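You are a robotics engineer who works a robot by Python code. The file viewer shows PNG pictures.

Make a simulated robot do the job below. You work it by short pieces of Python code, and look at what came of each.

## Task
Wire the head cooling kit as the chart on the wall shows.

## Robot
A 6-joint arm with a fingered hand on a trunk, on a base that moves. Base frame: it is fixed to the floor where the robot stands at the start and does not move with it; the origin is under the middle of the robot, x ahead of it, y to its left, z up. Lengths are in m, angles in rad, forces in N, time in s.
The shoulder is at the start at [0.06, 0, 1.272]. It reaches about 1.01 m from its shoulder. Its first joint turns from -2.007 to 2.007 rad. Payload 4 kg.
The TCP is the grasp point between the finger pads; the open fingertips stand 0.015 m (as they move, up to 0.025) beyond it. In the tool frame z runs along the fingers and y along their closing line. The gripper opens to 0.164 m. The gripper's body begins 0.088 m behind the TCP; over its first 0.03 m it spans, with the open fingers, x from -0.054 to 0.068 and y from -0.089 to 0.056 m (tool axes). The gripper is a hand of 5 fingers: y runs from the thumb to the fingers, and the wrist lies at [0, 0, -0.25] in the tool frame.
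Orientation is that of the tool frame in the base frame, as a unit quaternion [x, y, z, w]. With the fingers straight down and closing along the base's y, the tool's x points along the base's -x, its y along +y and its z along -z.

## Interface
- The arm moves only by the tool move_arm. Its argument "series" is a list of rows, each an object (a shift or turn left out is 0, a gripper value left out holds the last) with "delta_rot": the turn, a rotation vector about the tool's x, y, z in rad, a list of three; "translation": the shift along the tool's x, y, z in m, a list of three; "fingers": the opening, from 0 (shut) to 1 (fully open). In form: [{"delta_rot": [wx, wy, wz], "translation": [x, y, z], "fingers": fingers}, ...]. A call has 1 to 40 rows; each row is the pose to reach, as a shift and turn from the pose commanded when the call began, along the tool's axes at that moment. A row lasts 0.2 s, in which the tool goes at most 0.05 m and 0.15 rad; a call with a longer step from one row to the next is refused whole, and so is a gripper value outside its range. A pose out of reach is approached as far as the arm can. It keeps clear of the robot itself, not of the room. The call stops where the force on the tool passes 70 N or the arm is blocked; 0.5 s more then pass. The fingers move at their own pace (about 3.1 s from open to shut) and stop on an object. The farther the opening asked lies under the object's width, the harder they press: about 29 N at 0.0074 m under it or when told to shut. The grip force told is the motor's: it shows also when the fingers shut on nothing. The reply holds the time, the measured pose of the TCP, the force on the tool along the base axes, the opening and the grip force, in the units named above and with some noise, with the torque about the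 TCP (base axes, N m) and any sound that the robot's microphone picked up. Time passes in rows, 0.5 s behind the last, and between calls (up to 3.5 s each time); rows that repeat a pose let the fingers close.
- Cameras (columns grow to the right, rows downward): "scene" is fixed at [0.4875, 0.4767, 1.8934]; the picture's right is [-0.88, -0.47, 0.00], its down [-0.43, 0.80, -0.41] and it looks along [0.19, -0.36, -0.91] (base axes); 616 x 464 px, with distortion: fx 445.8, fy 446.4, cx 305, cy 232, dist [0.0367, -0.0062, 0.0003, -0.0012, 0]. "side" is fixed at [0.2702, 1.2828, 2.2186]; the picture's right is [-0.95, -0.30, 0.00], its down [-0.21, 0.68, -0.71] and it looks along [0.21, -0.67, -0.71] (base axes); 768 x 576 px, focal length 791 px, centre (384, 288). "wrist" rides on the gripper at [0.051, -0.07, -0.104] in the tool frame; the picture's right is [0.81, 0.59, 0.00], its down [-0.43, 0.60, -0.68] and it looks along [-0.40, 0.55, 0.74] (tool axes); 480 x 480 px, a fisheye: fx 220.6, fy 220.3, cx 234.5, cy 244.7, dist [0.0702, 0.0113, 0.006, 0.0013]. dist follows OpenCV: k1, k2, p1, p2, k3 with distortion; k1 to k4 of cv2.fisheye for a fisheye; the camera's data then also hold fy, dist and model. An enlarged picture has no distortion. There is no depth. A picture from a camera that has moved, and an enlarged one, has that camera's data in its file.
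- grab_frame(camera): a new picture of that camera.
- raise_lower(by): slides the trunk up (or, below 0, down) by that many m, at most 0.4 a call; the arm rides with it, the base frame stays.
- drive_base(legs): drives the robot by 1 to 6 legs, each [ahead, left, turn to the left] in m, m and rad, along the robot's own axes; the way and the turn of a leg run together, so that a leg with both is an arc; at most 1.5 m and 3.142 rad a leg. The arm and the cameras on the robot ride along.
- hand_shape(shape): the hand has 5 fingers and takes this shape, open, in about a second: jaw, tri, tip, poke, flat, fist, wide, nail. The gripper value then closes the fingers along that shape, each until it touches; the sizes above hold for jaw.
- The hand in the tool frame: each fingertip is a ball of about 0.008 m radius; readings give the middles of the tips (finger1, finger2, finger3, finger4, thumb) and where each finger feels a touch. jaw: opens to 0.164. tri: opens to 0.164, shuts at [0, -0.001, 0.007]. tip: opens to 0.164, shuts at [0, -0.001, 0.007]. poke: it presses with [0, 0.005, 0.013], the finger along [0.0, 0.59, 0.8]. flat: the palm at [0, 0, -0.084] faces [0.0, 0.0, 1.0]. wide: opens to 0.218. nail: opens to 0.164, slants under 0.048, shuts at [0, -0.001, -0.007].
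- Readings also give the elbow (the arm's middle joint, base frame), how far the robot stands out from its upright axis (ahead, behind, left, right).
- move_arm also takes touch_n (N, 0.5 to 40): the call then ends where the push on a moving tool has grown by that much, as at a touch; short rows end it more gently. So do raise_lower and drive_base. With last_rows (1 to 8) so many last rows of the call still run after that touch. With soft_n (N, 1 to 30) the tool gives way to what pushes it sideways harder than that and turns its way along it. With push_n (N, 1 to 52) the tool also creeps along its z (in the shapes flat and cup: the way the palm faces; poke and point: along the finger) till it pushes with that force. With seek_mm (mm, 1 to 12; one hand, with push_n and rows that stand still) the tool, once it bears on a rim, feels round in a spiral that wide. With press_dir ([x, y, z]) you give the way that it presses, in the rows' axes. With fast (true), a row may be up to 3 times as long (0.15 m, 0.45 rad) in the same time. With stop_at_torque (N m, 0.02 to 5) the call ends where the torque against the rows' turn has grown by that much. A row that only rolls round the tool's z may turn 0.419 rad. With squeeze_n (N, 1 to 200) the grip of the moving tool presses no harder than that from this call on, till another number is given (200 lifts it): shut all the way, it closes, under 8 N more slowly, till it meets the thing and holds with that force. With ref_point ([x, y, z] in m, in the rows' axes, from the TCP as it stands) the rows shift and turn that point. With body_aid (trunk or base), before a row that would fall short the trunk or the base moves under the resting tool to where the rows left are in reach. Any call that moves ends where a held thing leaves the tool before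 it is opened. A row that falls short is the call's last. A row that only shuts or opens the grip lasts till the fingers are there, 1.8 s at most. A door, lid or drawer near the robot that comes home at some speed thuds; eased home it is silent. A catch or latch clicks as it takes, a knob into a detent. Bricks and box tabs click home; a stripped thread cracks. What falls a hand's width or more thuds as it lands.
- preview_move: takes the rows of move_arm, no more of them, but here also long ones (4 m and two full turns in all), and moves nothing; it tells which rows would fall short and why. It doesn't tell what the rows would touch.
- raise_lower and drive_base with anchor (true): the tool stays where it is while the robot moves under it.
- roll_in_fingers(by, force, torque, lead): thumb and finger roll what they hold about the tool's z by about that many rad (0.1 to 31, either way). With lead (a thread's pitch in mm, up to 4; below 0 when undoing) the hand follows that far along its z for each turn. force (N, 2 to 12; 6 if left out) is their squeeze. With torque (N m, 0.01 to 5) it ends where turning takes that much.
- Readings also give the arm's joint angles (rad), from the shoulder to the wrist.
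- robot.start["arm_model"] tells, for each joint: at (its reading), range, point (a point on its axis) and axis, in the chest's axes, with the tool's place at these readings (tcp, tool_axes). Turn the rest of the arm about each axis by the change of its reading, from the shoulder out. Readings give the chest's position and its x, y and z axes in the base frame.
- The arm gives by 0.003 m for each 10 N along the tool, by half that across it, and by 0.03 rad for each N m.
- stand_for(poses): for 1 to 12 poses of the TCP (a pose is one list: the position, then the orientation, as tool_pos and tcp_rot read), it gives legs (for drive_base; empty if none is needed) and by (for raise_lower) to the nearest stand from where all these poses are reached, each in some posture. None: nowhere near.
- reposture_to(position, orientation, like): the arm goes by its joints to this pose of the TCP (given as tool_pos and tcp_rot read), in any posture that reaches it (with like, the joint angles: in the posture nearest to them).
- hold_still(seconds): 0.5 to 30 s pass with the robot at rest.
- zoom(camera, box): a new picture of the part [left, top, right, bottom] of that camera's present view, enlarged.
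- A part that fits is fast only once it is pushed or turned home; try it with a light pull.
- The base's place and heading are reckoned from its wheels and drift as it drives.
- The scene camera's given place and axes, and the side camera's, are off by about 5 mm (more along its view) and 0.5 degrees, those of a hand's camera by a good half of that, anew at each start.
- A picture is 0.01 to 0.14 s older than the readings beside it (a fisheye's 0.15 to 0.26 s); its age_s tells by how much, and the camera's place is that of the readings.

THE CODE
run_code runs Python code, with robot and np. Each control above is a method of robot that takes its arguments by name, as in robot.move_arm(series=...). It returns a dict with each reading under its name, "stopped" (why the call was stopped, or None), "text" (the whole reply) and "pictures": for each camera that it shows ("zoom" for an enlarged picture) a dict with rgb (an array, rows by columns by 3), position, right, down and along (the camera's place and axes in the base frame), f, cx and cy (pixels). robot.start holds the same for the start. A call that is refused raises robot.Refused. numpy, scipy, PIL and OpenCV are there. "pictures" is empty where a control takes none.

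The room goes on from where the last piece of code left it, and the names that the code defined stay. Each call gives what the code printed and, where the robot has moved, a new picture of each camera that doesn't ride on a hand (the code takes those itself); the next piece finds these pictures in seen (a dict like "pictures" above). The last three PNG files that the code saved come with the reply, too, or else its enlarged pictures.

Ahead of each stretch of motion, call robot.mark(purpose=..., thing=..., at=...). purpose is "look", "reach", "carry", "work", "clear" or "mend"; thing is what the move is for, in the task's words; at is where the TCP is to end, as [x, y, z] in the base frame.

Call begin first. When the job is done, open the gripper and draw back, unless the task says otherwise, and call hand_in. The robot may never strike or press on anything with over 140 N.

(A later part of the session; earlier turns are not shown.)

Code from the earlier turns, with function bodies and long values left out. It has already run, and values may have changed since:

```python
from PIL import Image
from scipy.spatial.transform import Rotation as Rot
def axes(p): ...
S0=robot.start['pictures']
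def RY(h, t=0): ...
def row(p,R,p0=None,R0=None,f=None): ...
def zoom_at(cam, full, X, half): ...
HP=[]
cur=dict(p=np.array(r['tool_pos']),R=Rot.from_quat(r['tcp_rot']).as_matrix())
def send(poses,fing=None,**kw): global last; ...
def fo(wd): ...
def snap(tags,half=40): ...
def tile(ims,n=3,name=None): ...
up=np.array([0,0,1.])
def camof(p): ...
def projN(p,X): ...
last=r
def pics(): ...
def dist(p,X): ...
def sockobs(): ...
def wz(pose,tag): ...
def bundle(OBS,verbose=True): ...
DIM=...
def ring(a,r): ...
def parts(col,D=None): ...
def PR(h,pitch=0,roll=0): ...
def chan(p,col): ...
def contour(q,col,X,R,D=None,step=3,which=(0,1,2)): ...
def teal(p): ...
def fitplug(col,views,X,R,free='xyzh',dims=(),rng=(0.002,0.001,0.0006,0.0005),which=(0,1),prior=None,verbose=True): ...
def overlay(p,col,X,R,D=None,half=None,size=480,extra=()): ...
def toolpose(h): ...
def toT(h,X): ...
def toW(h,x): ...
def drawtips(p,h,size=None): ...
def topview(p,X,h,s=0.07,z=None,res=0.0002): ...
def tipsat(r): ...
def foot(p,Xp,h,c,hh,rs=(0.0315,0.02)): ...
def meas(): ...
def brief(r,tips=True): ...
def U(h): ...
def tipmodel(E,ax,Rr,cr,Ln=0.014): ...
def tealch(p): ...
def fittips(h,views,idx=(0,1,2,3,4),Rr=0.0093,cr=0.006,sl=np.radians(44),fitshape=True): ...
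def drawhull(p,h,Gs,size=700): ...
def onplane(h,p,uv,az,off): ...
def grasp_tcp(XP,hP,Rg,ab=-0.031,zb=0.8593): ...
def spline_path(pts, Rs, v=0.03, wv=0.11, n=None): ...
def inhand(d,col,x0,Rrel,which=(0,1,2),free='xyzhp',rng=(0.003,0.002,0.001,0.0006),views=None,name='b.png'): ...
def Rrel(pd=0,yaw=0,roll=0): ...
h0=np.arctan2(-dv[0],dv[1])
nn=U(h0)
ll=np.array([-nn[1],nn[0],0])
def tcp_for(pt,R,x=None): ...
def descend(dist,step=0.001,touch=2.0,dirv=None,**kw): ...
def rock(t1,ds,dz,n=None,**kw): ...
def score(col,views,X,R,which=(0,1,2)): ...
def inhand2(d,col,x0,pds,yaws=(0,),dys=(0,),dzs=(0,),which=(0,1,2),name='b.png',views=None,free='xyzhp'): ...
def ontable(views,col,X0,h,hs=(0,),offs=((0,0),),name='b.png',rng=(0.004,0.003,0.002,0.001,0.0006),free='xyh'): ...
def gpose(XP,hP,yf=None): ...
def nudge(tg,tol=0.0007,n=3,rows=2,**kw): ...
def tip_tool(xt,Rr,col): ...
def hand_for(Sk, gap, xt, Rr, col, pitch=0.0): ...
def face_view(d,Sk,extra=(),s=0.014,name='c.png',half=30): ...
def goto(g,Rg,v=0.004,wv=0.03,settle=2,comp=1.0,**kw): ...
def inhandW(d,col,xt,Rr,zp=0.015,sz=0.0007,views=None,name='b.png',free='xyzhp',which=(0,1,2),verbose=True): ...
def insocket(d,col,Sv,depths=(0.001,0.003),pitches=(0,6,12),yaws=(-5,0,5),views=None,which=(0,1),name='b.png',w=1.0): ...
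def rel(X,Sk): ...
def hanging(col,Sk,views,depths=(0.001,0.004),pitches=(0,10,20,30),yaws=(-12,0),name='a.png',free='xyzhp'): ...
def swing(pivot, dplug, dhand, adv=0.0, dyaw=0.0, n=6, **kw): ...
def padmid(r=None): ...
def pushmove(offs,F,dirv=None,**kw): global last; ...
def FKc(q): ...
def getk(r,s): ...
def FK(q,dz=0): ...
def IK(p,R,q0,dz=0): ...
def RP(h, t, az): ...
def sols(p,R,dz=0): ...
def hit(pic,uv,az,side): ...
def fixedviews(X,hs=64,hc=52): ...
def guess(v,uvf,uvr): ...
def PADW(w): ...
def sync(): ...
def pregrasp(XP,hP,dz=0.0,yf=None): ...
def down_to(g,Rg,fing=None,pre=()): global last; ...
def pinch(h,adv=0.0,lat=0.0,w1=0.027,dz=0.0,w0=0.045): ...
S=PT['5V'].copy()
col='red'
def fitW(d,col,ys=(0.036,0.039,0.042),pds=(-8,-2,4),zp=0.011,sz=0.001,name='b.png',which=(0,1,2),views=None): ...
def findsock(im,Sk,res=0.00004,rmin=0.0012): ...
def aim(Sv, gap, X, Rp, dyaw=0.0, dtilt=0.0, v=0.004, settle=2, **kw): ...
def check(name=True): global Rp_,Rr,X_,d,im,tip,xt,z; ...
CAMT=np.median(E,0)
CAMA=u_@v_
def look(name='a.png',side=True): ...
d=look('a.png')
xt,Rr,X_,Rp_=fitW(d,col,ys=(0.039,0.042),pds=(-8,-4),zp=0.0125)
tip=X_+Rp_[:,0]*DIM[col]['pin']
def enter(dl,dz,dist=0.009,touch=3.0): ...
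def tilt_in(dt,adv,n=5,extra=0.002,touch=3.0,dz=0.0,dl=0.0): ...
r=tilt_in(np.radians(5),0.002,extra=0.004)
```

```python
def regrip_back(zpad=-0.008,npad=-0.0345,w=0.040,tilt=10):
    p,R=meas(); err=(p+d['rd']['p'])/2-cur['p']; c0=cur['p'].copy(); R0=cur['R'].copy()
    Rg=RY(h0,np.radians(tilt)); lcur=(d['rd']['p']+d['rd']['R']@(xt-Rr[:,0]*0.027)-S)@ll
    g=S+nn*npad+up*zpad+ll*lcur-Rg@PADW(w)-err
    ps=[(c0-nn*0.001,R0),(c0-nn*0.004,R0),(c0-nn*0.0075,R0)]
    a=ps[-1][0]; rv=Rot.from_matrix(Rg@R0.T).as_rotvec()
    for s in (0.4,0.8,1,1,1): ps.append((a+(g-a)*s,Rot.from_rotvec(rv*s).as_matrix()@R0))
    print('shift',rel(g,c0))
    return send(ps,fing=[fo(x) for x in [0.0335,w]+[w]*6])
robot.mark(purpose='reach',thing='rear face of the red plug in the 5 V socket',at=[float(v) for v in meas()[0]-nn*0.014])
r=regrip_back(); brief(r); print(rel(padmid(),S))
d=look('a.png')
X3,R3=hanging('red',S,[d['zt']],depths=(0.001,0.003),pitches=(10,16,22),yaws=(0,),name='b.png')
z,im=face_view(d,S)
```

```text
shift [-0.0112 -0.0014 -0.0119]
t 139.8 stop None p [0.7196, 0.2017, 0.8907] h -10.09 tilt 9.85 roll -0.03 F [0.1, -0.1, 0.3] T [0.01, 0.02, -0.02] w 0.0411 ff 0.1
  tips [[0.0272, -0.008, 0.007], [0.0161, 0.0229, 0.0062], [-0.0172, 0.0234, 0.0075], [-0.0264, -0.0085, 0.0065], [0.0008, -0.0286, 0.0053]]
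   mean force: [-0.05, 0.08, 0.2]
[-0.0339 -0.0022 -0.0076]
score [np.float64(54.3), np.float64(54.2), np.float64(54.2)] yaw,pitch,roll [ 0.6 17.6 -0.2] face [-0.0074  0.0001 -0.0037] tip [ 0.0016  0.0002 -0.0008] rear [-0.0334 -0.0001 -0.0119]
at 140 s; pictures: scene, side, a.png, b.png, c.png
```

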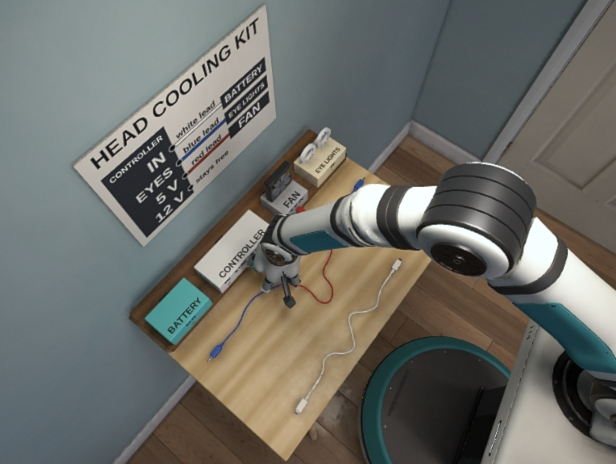

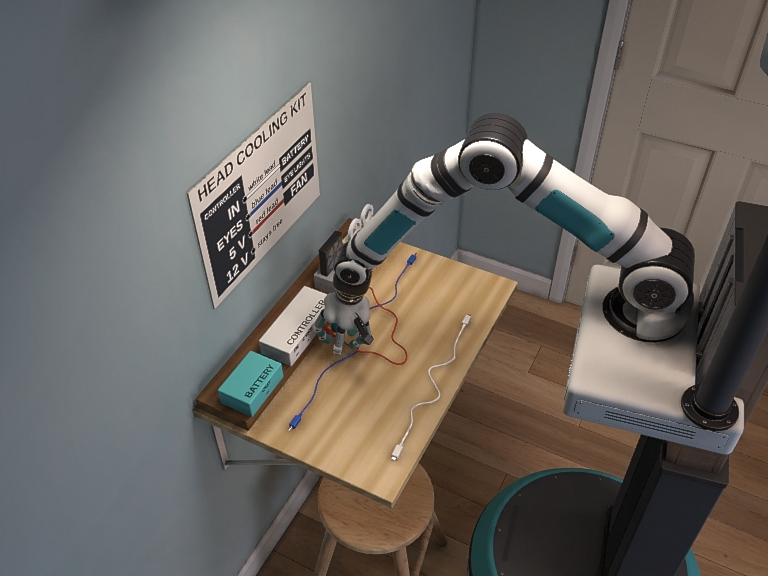

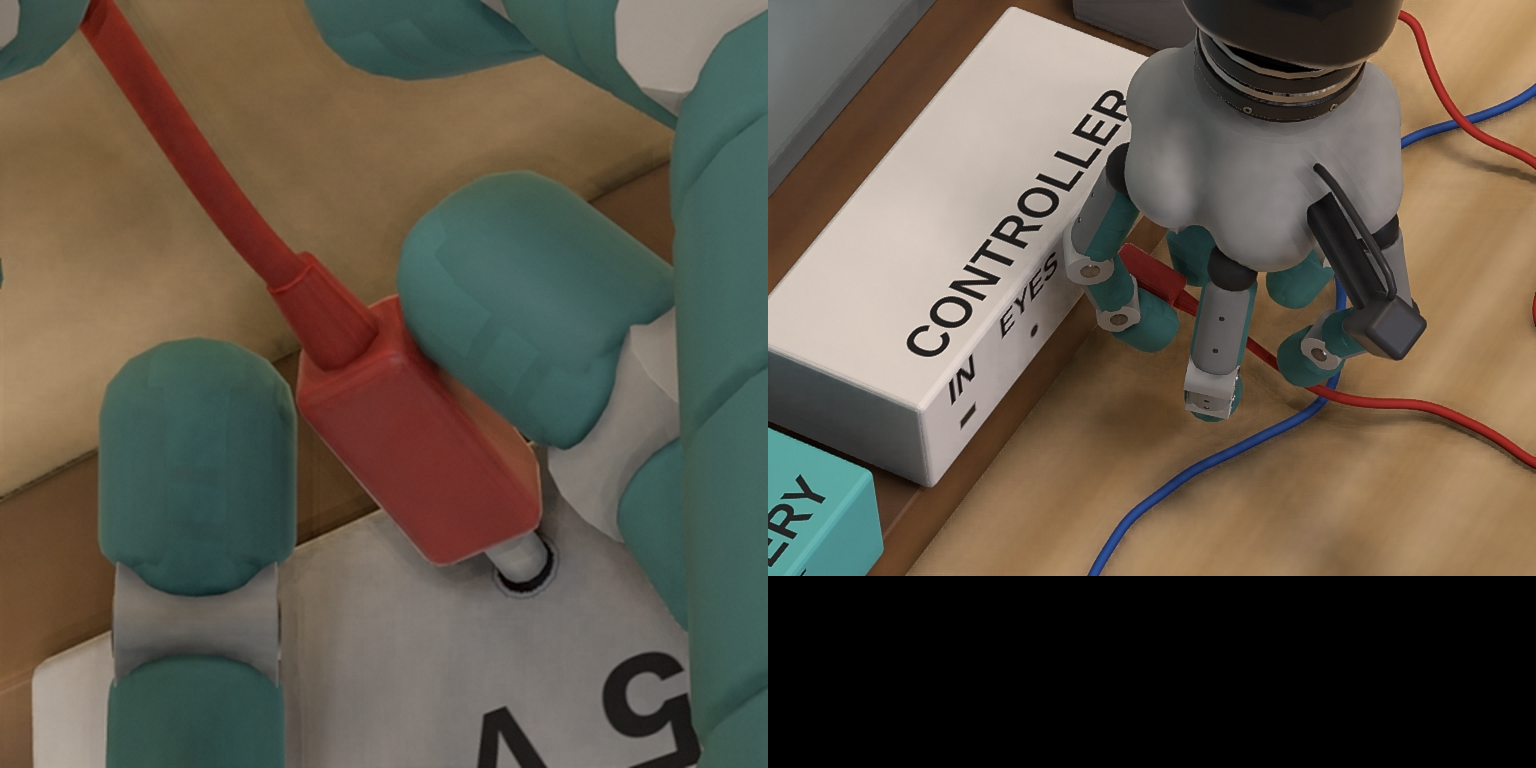

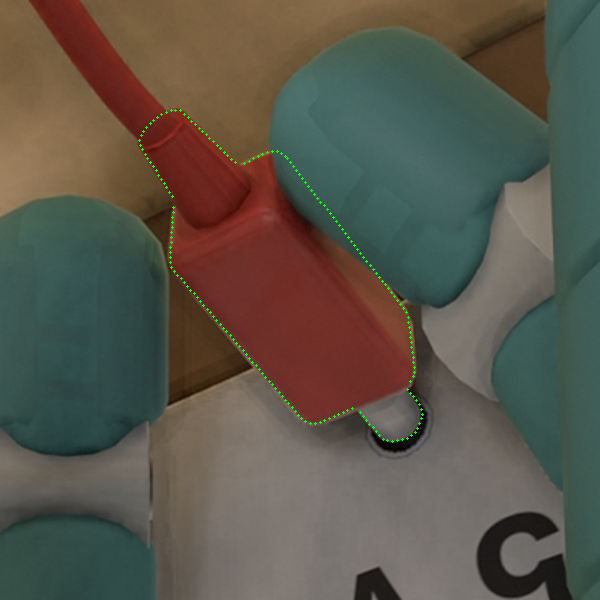

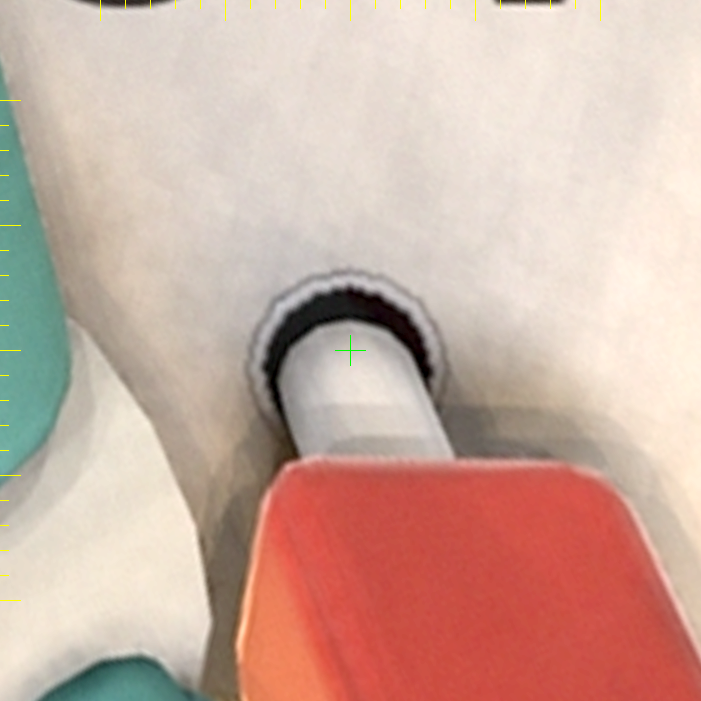

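```python
def to_rear(X,Rp,w=0.022,above=0.0012,stand=0.0105,w0=0.040):
    rear=X-Rp[:,0]*DIM[col]['L']; p,R=d['rd']['p'],d['rd']['R']
    tgt=rear-nn*stand+up*above; dp=tgt-(p+R@(PADW(w)+[-0.0005,0,0])); print('shift',rel(dp,0*dp))
    c0=cur['p'].copy(); R0=cur['R'].copy(); m0=meas()[0]
    ws=[w0,(w0+w)/2,w,w]; ps=[(c0+dp*s,R0) for s in (0.6,1,1,1)]
    ps+=[(c0+dp+nn*0.001*i,R0) for i in range(1,11)]; ws+=[w]*10
    r=send(ps,fing=[fo(x) for x in ws],touch_n=2.0)
    if r['stopped']: cur['R']=R0
    print('moved',rel(np.array(r['tool_pos']),m0))
    return r
robot.mark(purpose='reach',thing='rear face of the red plug in the 5 V socket',at=[float(v) for v in meas()[0]+nn*0.003-up*0.002])
r=to_rear(X3,R3); brief(r); print(rel(padmid(),S))
d=look('a.png')
X3,R3=hanging('red',S,[d['zt']],depths=(0.001,0.003),pitches=(10,16,22),yaws=(0,),name='b.png')
print('pad by camera',rel(d['rd']['p']+d['rd']['R']@PADW(0.022),S))
```

```text
shift [-0.0024  0.0013  0.0002]
moved [0.0011 0.0011 0.0008]
t 142.9 stop stopped in row 10: the force on the tool changed by as much as was asked; the commanded pose now lies on the row's line, as far along as the tool got p [0.7209, 0.2026, 0.8915] h -10.09 tilt 9.69 roll -0.04 F [-1.5, 0.4, -0.6] T [0.01, 0.01, 0.02] w 0.0222 ff 0.1
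  tips [[0.0185, -0.0053, 0.0076], [0.0121, 0.0165, 0.0071], [-0.0111, 0.0148, 0.0076], [-0.0186, -0.0066, 0.007], [0.0006, -0.0188, 0.0059]]
   touch: [-, [0.0057, 0.0198, 0.0059], [-0.0081, 0.0204, 0.0071], -, -]
   stopped in row 10: the force on the tool changed by as much as was asked; the commanded pose now lies on the row's line, as far along as the tool got
[-0.0401 -0.0001 -0.0086]
score [np.float64(36.1), np.float64(36.1), np.float64(36.0)] yaw,pitch,roll [ 2.3 24.7 -0.8] face [-0.0085 -0.0001 -0.0034] tip [0.0001 0.0003 0.0005] rear [-0.0332 -0.0011 -0.0148]
pad by camera [-0.0401 -0.0007 -0.0092]
at 143 s; pictures: scene, side, a.png, b.png
```

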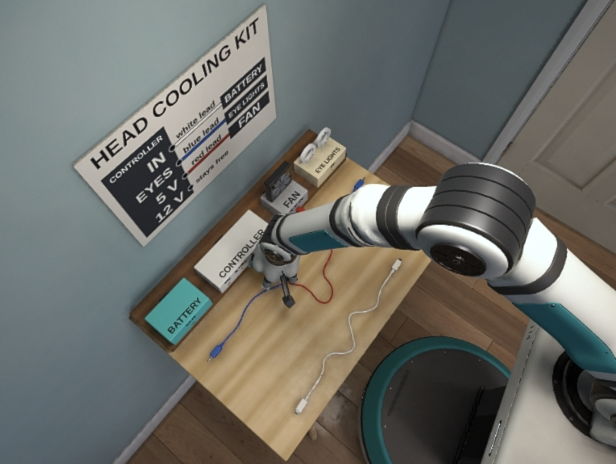

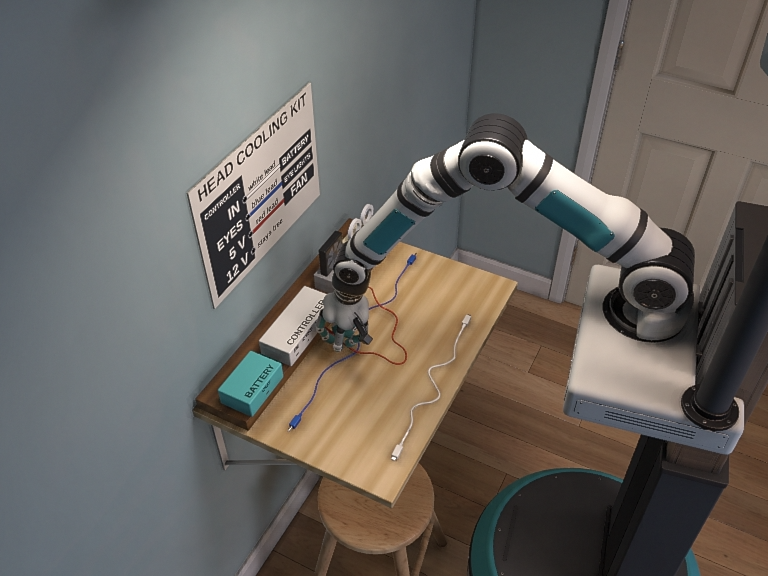

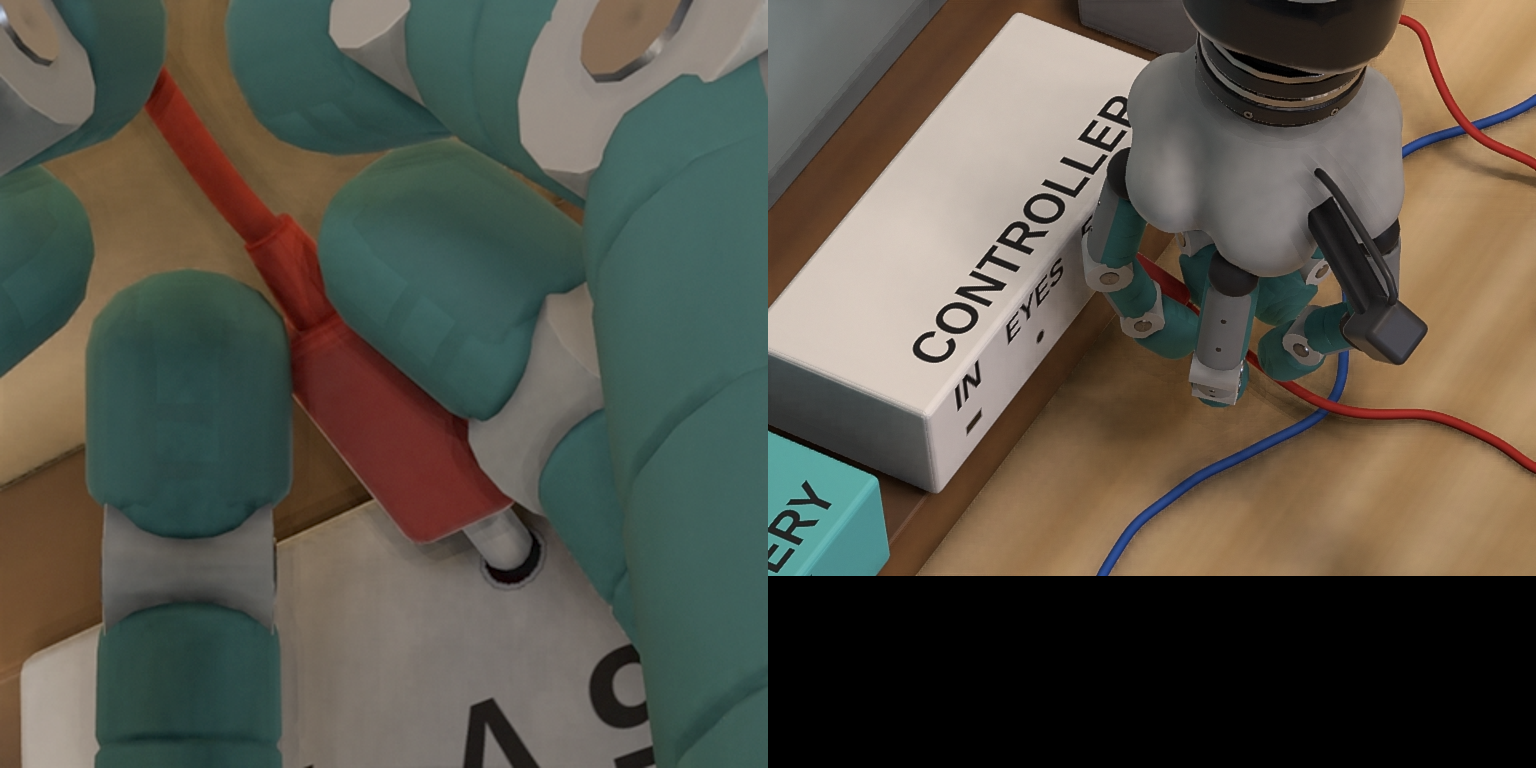

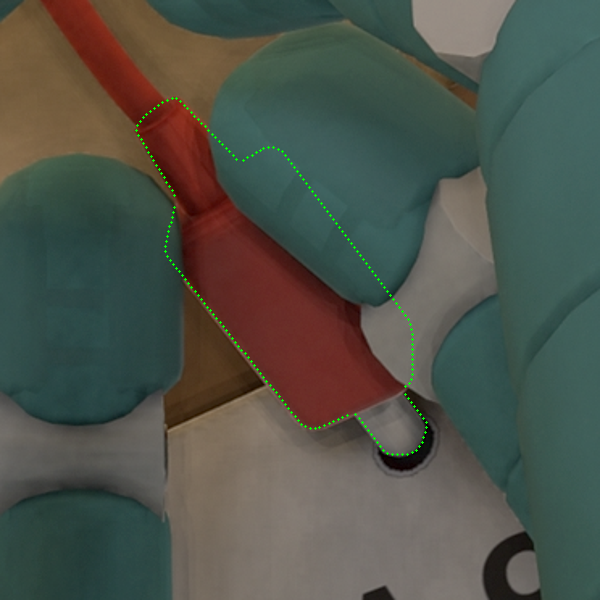

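```python
robot.mark(purpose='work',thing='red plug into the controller 5 V socket',at=[float(v) for v in meas()[0]+nn*0.003+up*0.0145])
offs=[up*0.0145*s+ll*0.0008*s for s in (0.05,0.15,0.27,0.4,0.53,0.66,0.79,0.9,1,1,1,1)]
r=pushmove(offs,4); brief(r); print(rel(padmid(),S))
d=look('a.png')
X3,R3=hanging('red',S,[d['zt']],depths=(0.002,0.004),pitches=(-4,2,8),yaws=(0,),name='b.png')
print('pad by camera',rel(d['rd']['p']+d['rd']['R']@PADW(0.022),S))
z,im=face_view(d,S)
```

```text
t 145.6 stop None p [0.7218, 0.2011, 0.905] h -10.17 tilt 9.79 roll -0.11 F [-4.5, 0.4, 0.2] T [0.0, 0.04, -0.04] w 0.0225 ff 0.1
  tips [[0.0185, -0.0053, 0.0076], [0.0108, 0.0151, 0.0072], [-0.0107, 0.0152, 0.0059], [-0.0186, -0.0066, 0.007], [0.0006, -0.0188, 0.0059]]
   mean force: [-4.18, 0.15, -0.05]
   touch: [-, [0.0063, 0.0204, 0.0068], [-0.0083, 0.0196, 0.0071], -, -]
[-0.0395 -0.0019  0.0056]
score [np.float64(29.1), np.float64(29.1), np.float64(29.1)] yaw,pitch,roll [ 3.9  5.9 -0.2] face [-0.0066  0.0009 -0.0014] tip [ 0.0028  0.0015 -0.0005] rear [-0.0336 -0.001  -0.0042]
pad by camera [-0.04    0.0007  0.0041]
at 146 s; pictures: scene, side, a.png, b.png, c.png
```

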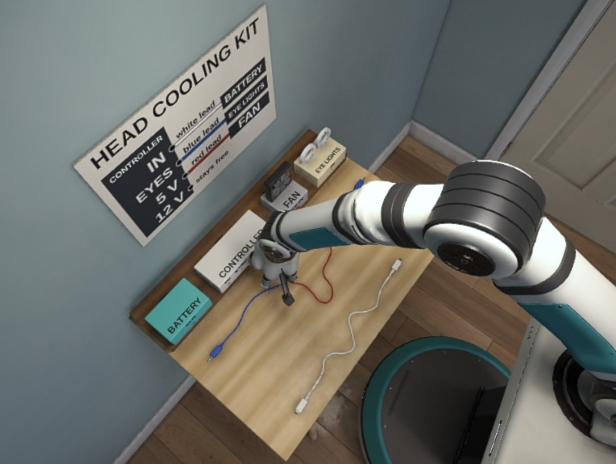

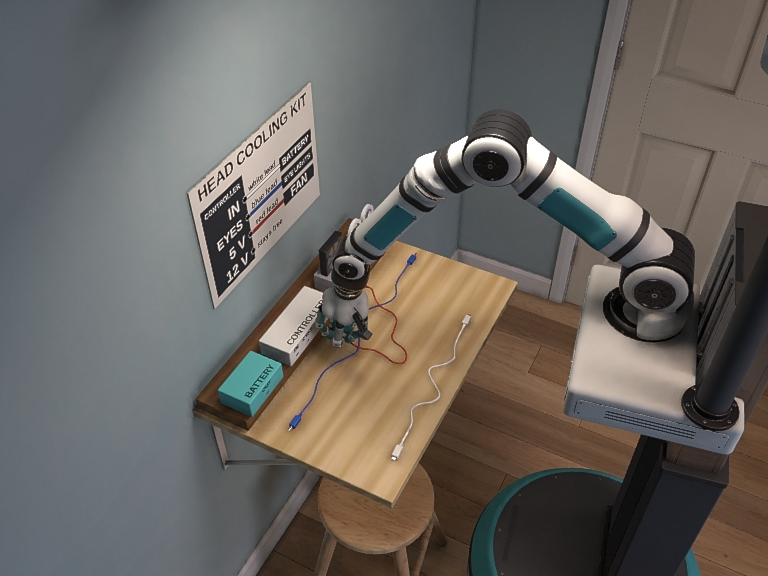

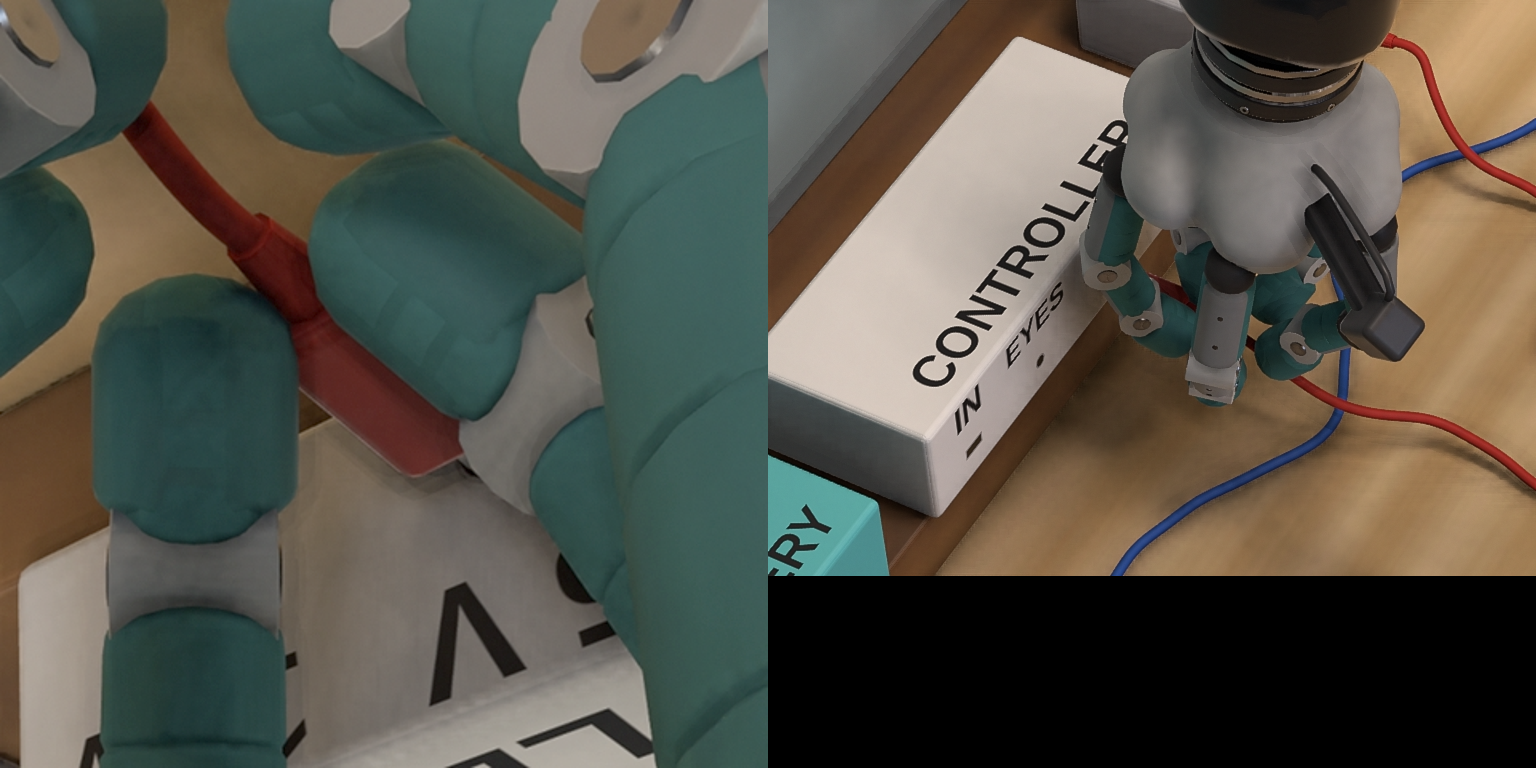

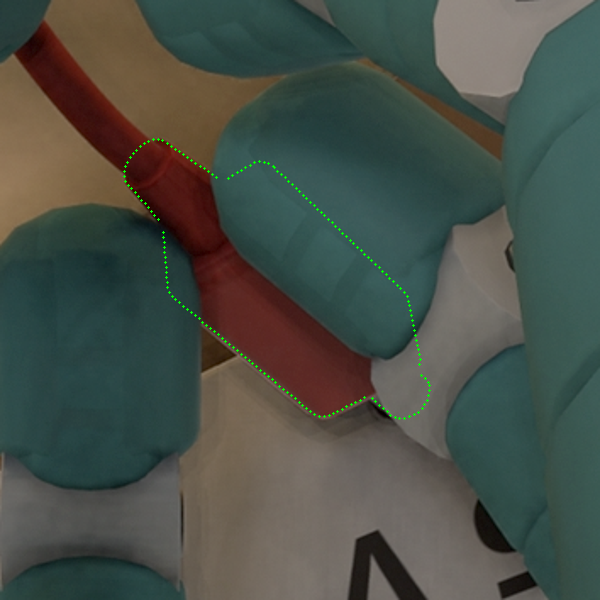

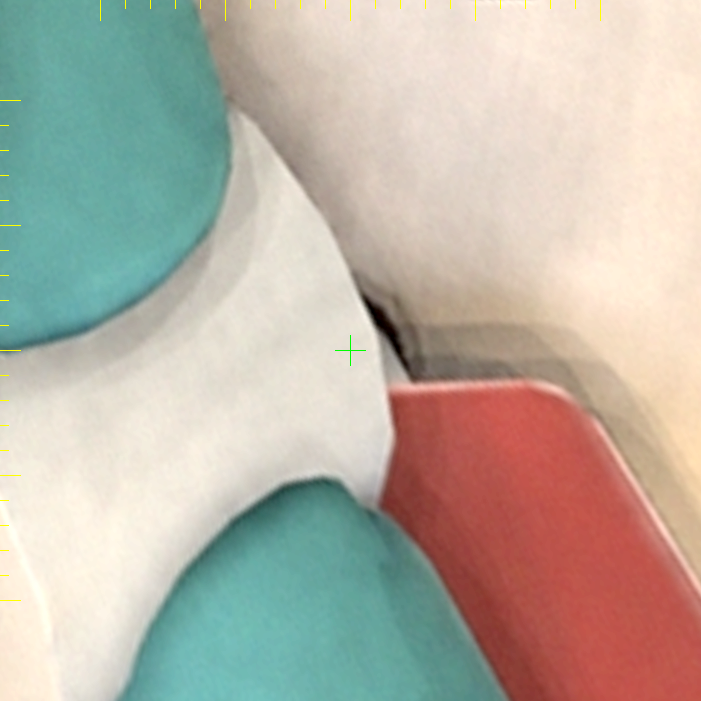

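```python
def pushmove(offs,F,dirv=None,ws=None,**kw):
    global last
    dirv=nn if dirv is None else dirv
    p0=cur['p'].copy(); R0=cur['R'].copy(); m0=meas()[0]
    rows=[row(p0+np.array(o),R0,f=None if ws is None else fo(ws[i])) for i,o in enumerate(offs)]
    r=robot.move_arm(series=rows,push_n=F,press_dir=[float(v) for v in R0.T@dirv],**kw); last=r
    cur['p']=p0+np.array(offs[-1])+dirv*((np.array(r['tool_pos'])-m0-np.array(offs[-1]))@dirv); cur['R']=R0
    return r
o=up*0.003+ll*0.0017
offs=[o*s for s in (0.35,0.7,1,1,1,1,1)]
r=pushmove(offs,6,ws=[0.019]*7); brief(r); print(rel(padmid(),S))
d=look('a.png')
X3,R3=hanging('red',S,[d['zt']],depths=(0.002,0.004),pitches=(-4,2,8),yaws=(0,),name='b.png')
print('pad by camera',rel(d['rd']['p']+d['rd']['R']@PADW(0.019),S))
z,im=face_view(d,S)
```

```text
t 147.5 stop None p [0.7348, 0.2023, 0.9084] h -10.08 tilt 9.78 roll -0.11 F [-0.2, -0.3, 0.0] T [0.01, 0.02, -0.01] w 0.0185 ff 0.1
  tips [[0.0157, -0.0047, 0.0073], [0.0099, 0.0139, 0.0057], [-0.0103, 0.014, 0.0066], [-0.0168, -0.0066, 0.0072], [0.0, -0.0182, 0.007]]
   mean force: [-0.24, 0.03, -0.01]
[-0.0282  0.0014  0.0092]
score [np.float64(32.1), np.float64(20.5), np.float64(15.3)] yaw,pitch,roll [ 1.2 16.8 -0.3] face [-0.008   0.0004 -0.0028] tip [ 0.0011  0.0006 -0.    ] rear [-0.034  -0.0002 -0.0106]
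pad by camera [-0.0286  0.0012  0.0076]
at 147 s; pictures: scene, side, a.png, b.png, c.png
```

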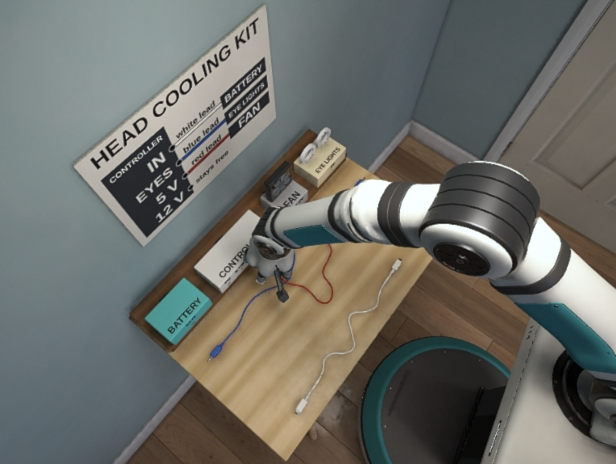

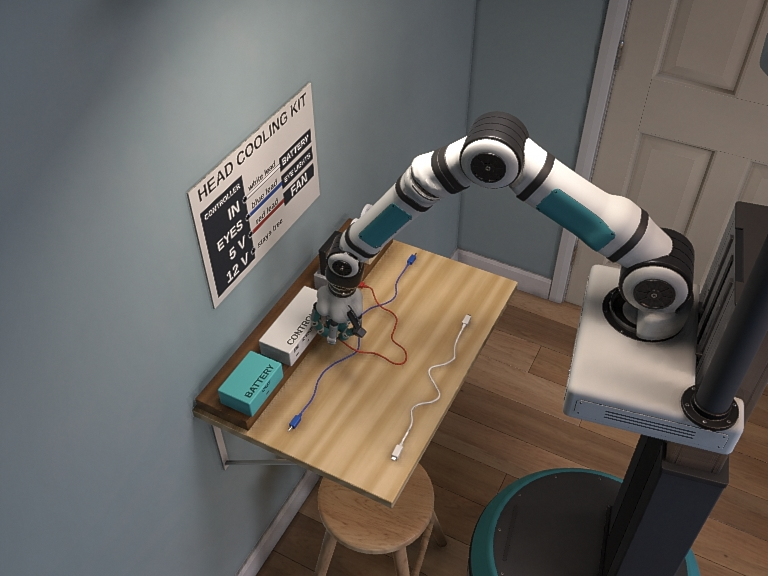

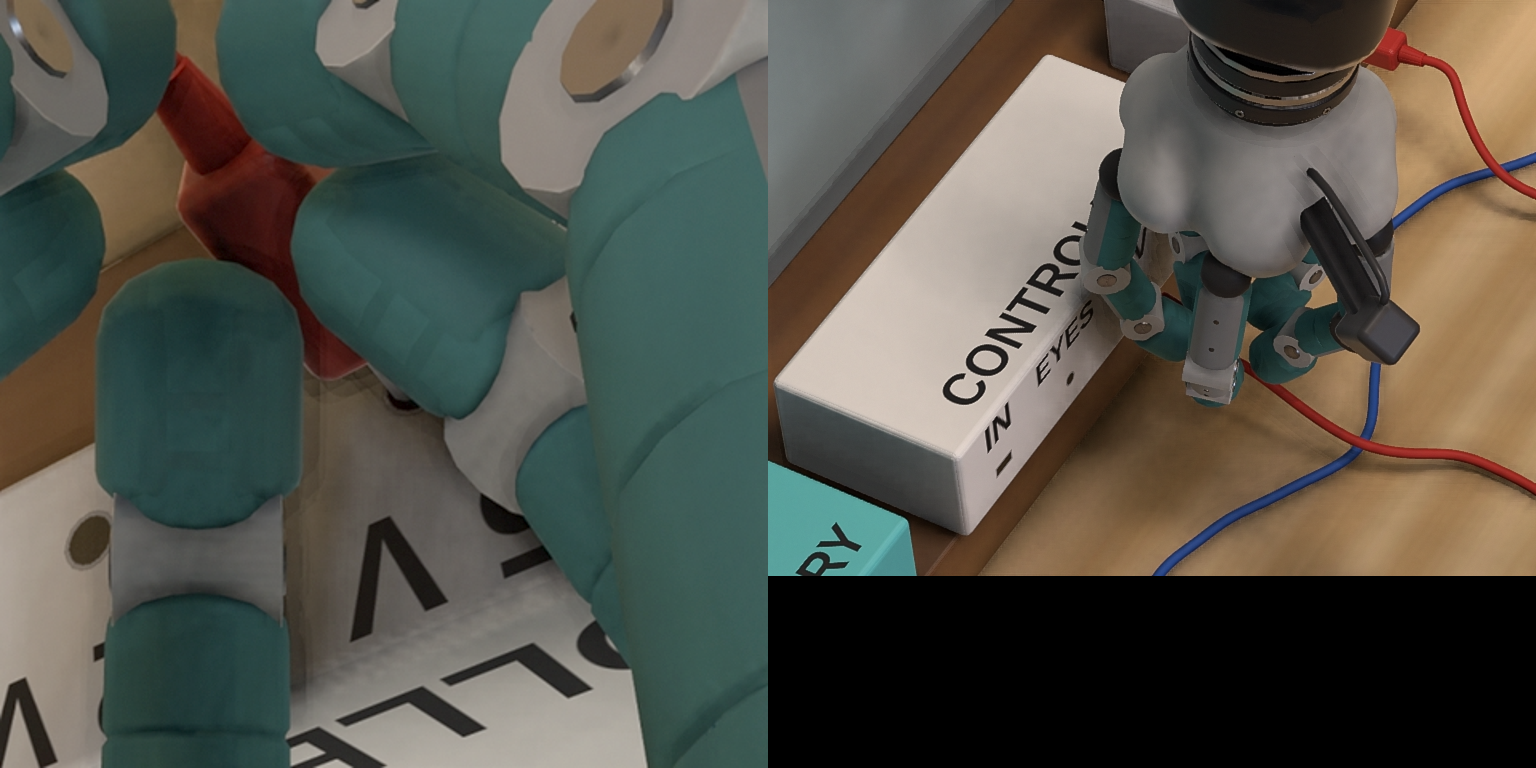

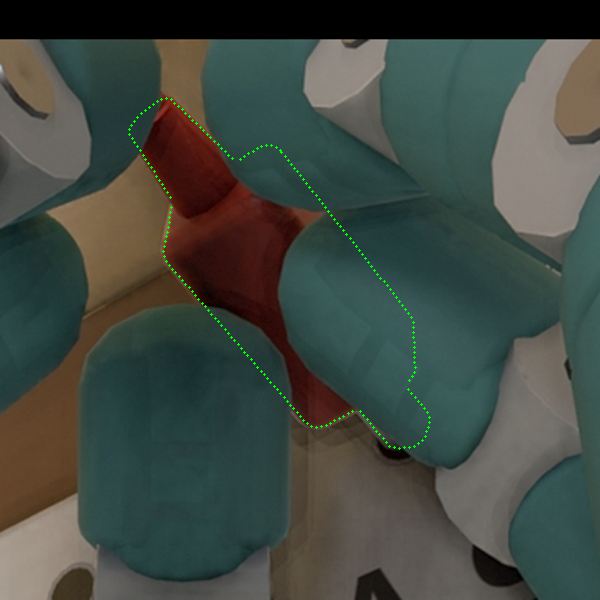

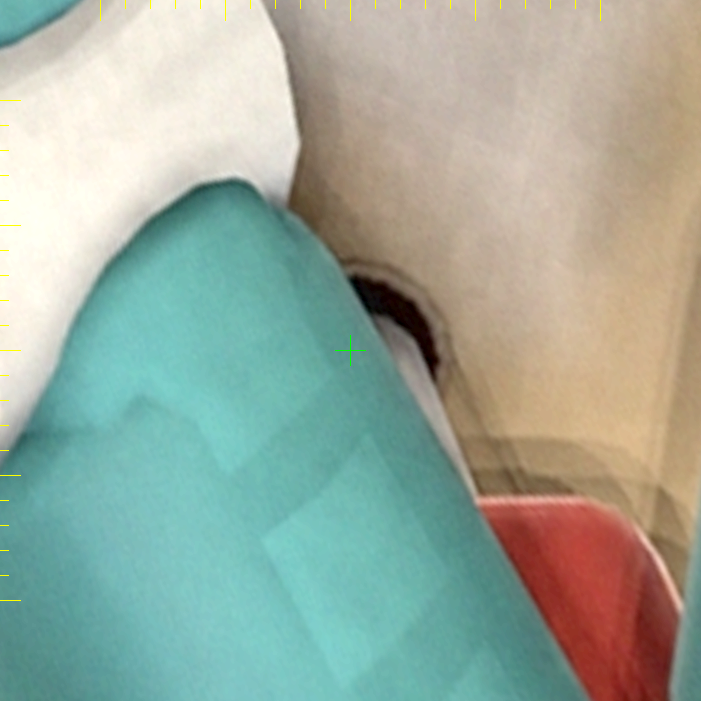

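```python
def boot_target(X,Rp,back=0.0095,below=0.001):
    return X-Rp[:,0]*(DIM[col]['L']+back)-up*below
Rg=RY(h0,np.radians(5))
tg=boot_target(X3,R3); print(rel(tg,S))
g=tg-Rg@PADW(0.016)
dp=g-d['rd']['p']; print(rel(dp,0*dp))
robot.mark(purpose='mend',thing='red plug in the 5 V socket',at=[float(v) for v in g])
c0=cur['p'].copy()
ps=spline_path([c0+nn*(dp@nn-0.001)+up*dp[2]*0.15,c0+dp+up*0.001],[RY(h0,np.radians(8)),Rg],v=0.006); ps+=[ps[-1]]*2
ws=[0.0185,0.023,0.03]+[0.038]*(len(ps)-3)
r=send(ps,fing=[fo(x) for x in ws]); brief(r); print(rel(padmid(),S))
d=look('a.png')
X3,R3=hanging('red',S,[d['zt']],depths=(0.001,0.003),pitches=(12,18,24),yaws=(0,),name='b.png')
print('pad by camera (closed)',rel(d['rd']['p']+d['rd']['R']@PADW(0.016),S),'target',rel(boot_target(X3,R3),S))
z,im=face_view(d,S)
```

```text
[-0.0431 -0.0003 -0.0144]
[-0.0129 -0.0015 -0.0206]
t 149.2 stop None p [0.7197, 0.2028, 0.8887] h -10.15 tilt 4.98 roll -0.13 F [-0.3, -0.1, -0.6] T [0.03, 0.0, -0.01] w 0.0378 ff 0.0
  tips [[0.0256, -0.007, 0.0071], [0.0161, 0.0221, 0.0055], [-0.0155, 0.0228, 0.0061], [-0.0261, -0.0088, 0.0061], [0.0008, -0.0267, 0.0062]]
   mean force: [-0.13, -0.09, 0.02]
[-0.0351 -0.0003 -0.0106]
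score [np.float64(58.6), np.float64(58.3), np.float64(58.3)] yaw,pitch,roll [ 0.6 22.4 -0.2] face [-0.0085 -0.0001 -0.0039] tip [ 0.0003  0.     -0.0003] rear [-0.0337 -0.0003 -0.0142]
pad by camera (closed) [-0.0444 -0.0007 -0.0127] target [-0.0424 -0.0004 -0.0189]
at 149 s; pictures: scene, side, a.png, b.png, c.png
```

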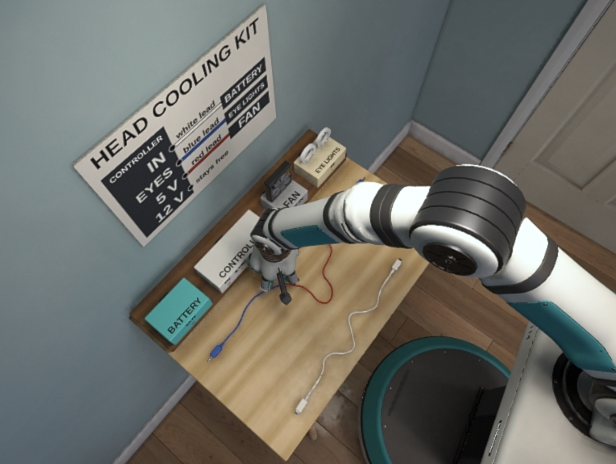

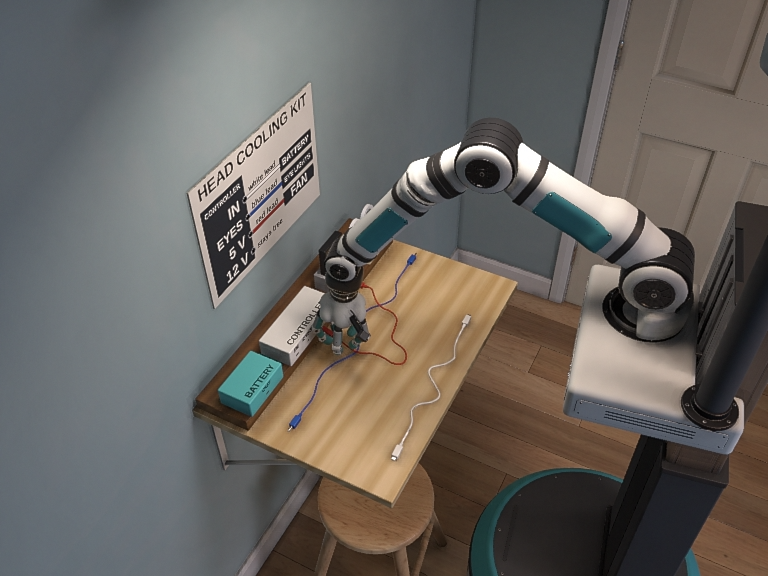

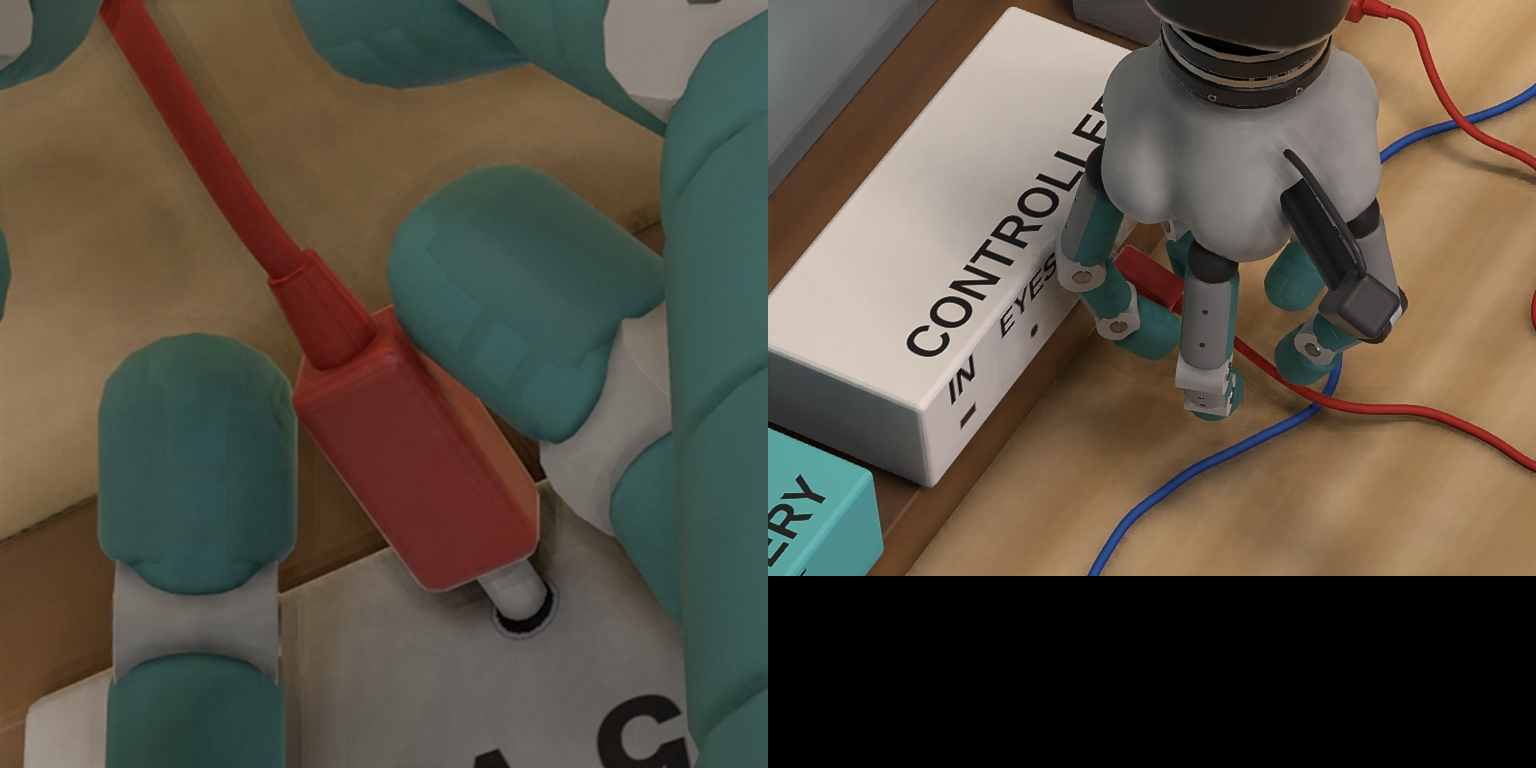

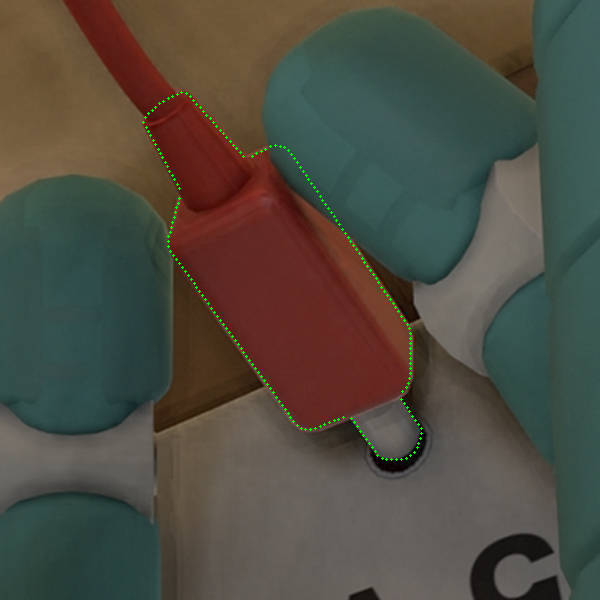

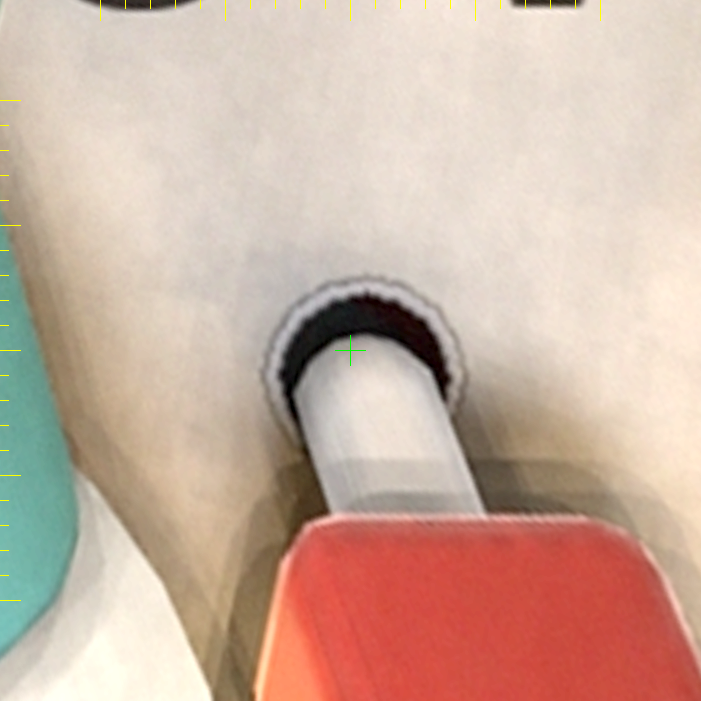

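```python
def to_rear(X,Rp,tilt,w=0.020,below=0.003,stand=0.0115,w0=0.038):
    rear=X-Rp[:,0]*DIM[col]['L']; p,R=d['rd']['p'],d['rd']['R']; Rg=RY(h0,np.radians(tilt))
    tgt=rear-nn*stand-up*below; dp=tgt-Rg@(PADW(w)+[-0.0003,0,0])-p; print('shift',rel(dp,0*dp))
    c0=cur['p'].copy(); R0=cur['R'].copy(); m0=meas()[0]; rv=Rot.from_matrix(Rg@R.T).as_rotvec()
    ss=(0.25,0.6,0.9,1,1); ws=[w0-0.004,w0-0.010,w+0.0035,w,w]
    ps=[(c0+dp*s-nn*0.002*np.sin(np.pi*s),Rot.from_rotvec(rv*s).as_matrix()@R0) for s in ss]; R1=ps[-1][1]
    ps+=[(c0+dp+nn*0.001*i,R1) for i in range(1,11)]; ws+=[w]*10
    r=send(ps,fing=[fo(x) for x in ws],touch_n=2.0)
    print('moved',rel(np.array(r['tool_pos']),m0))
    return r
robot.mark(purpose='mend',thing='red plug in the 5 V socket',at=[float(v) for v in meas()[0]-up*0.006])
r=to_rear(X3,R3,0.5,below=0.0035); brief(r); print(rel(padmid(),S))
d=look('a.png')
X3,R3=hanging('red',S,[d['zt']],depths=(0.001,0.003),pitches=(16,22,28),yaws=(0,),name='b.png')
print('pad by camera',rel(d['rd']['p']+d['rd']['R']@PADW(0.020),S))
```

```text
shift [-0.0019  0.0008 -0.004 ]
moved [ 0.0072  0.0002 -0.0053]
t 152.8 stop stopped in row 15: the force on the tool changed by as much as was asked; the commanded pose now lies on the row's line, as far along as the tool got p [0.7268, 0.2017, 0.8834] h -10.39 tilt 0.65 roll 0.06 F [-2.0, 0.1, 0.8] T [0.01, 0.02, -0.02] w 0.0194 ff 0.2
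  tips [[0.0173, -0.0059, 0.0067], [0.0107, 0.0142, 0.0061], [-0.0111, 0.0143, 0.0074], [-0.0164, -0.0052, 0.0071], [0.0, -0.0188, 0.0072]]
   touch: [-, [0.0066, 0.019, 0.003], [-0.0066, 0.0198, 0.0041], -, -]
   stopped in row 15: the force on the tool changed by as much as was asked; the commanded pose now lies on the row's line, as far along as the tool got
[-0.0364 -0.0007 -0.0187]
score [np.float64(53.2), np.float64(53.1), np.float64(53.1)] yaw,pitch,roll [-0.2 28.3  0.7] face [-0.0069 -0.0006 -0.0046] tip [ 0.0014 -0.0006 -0.0001] rear [-0.0309 -0.0005 -0.0175]
pad by camera [-0.0362  0.0002 -0.0176]
at 153 s; pictures: scene, side, a.png, b.png
```

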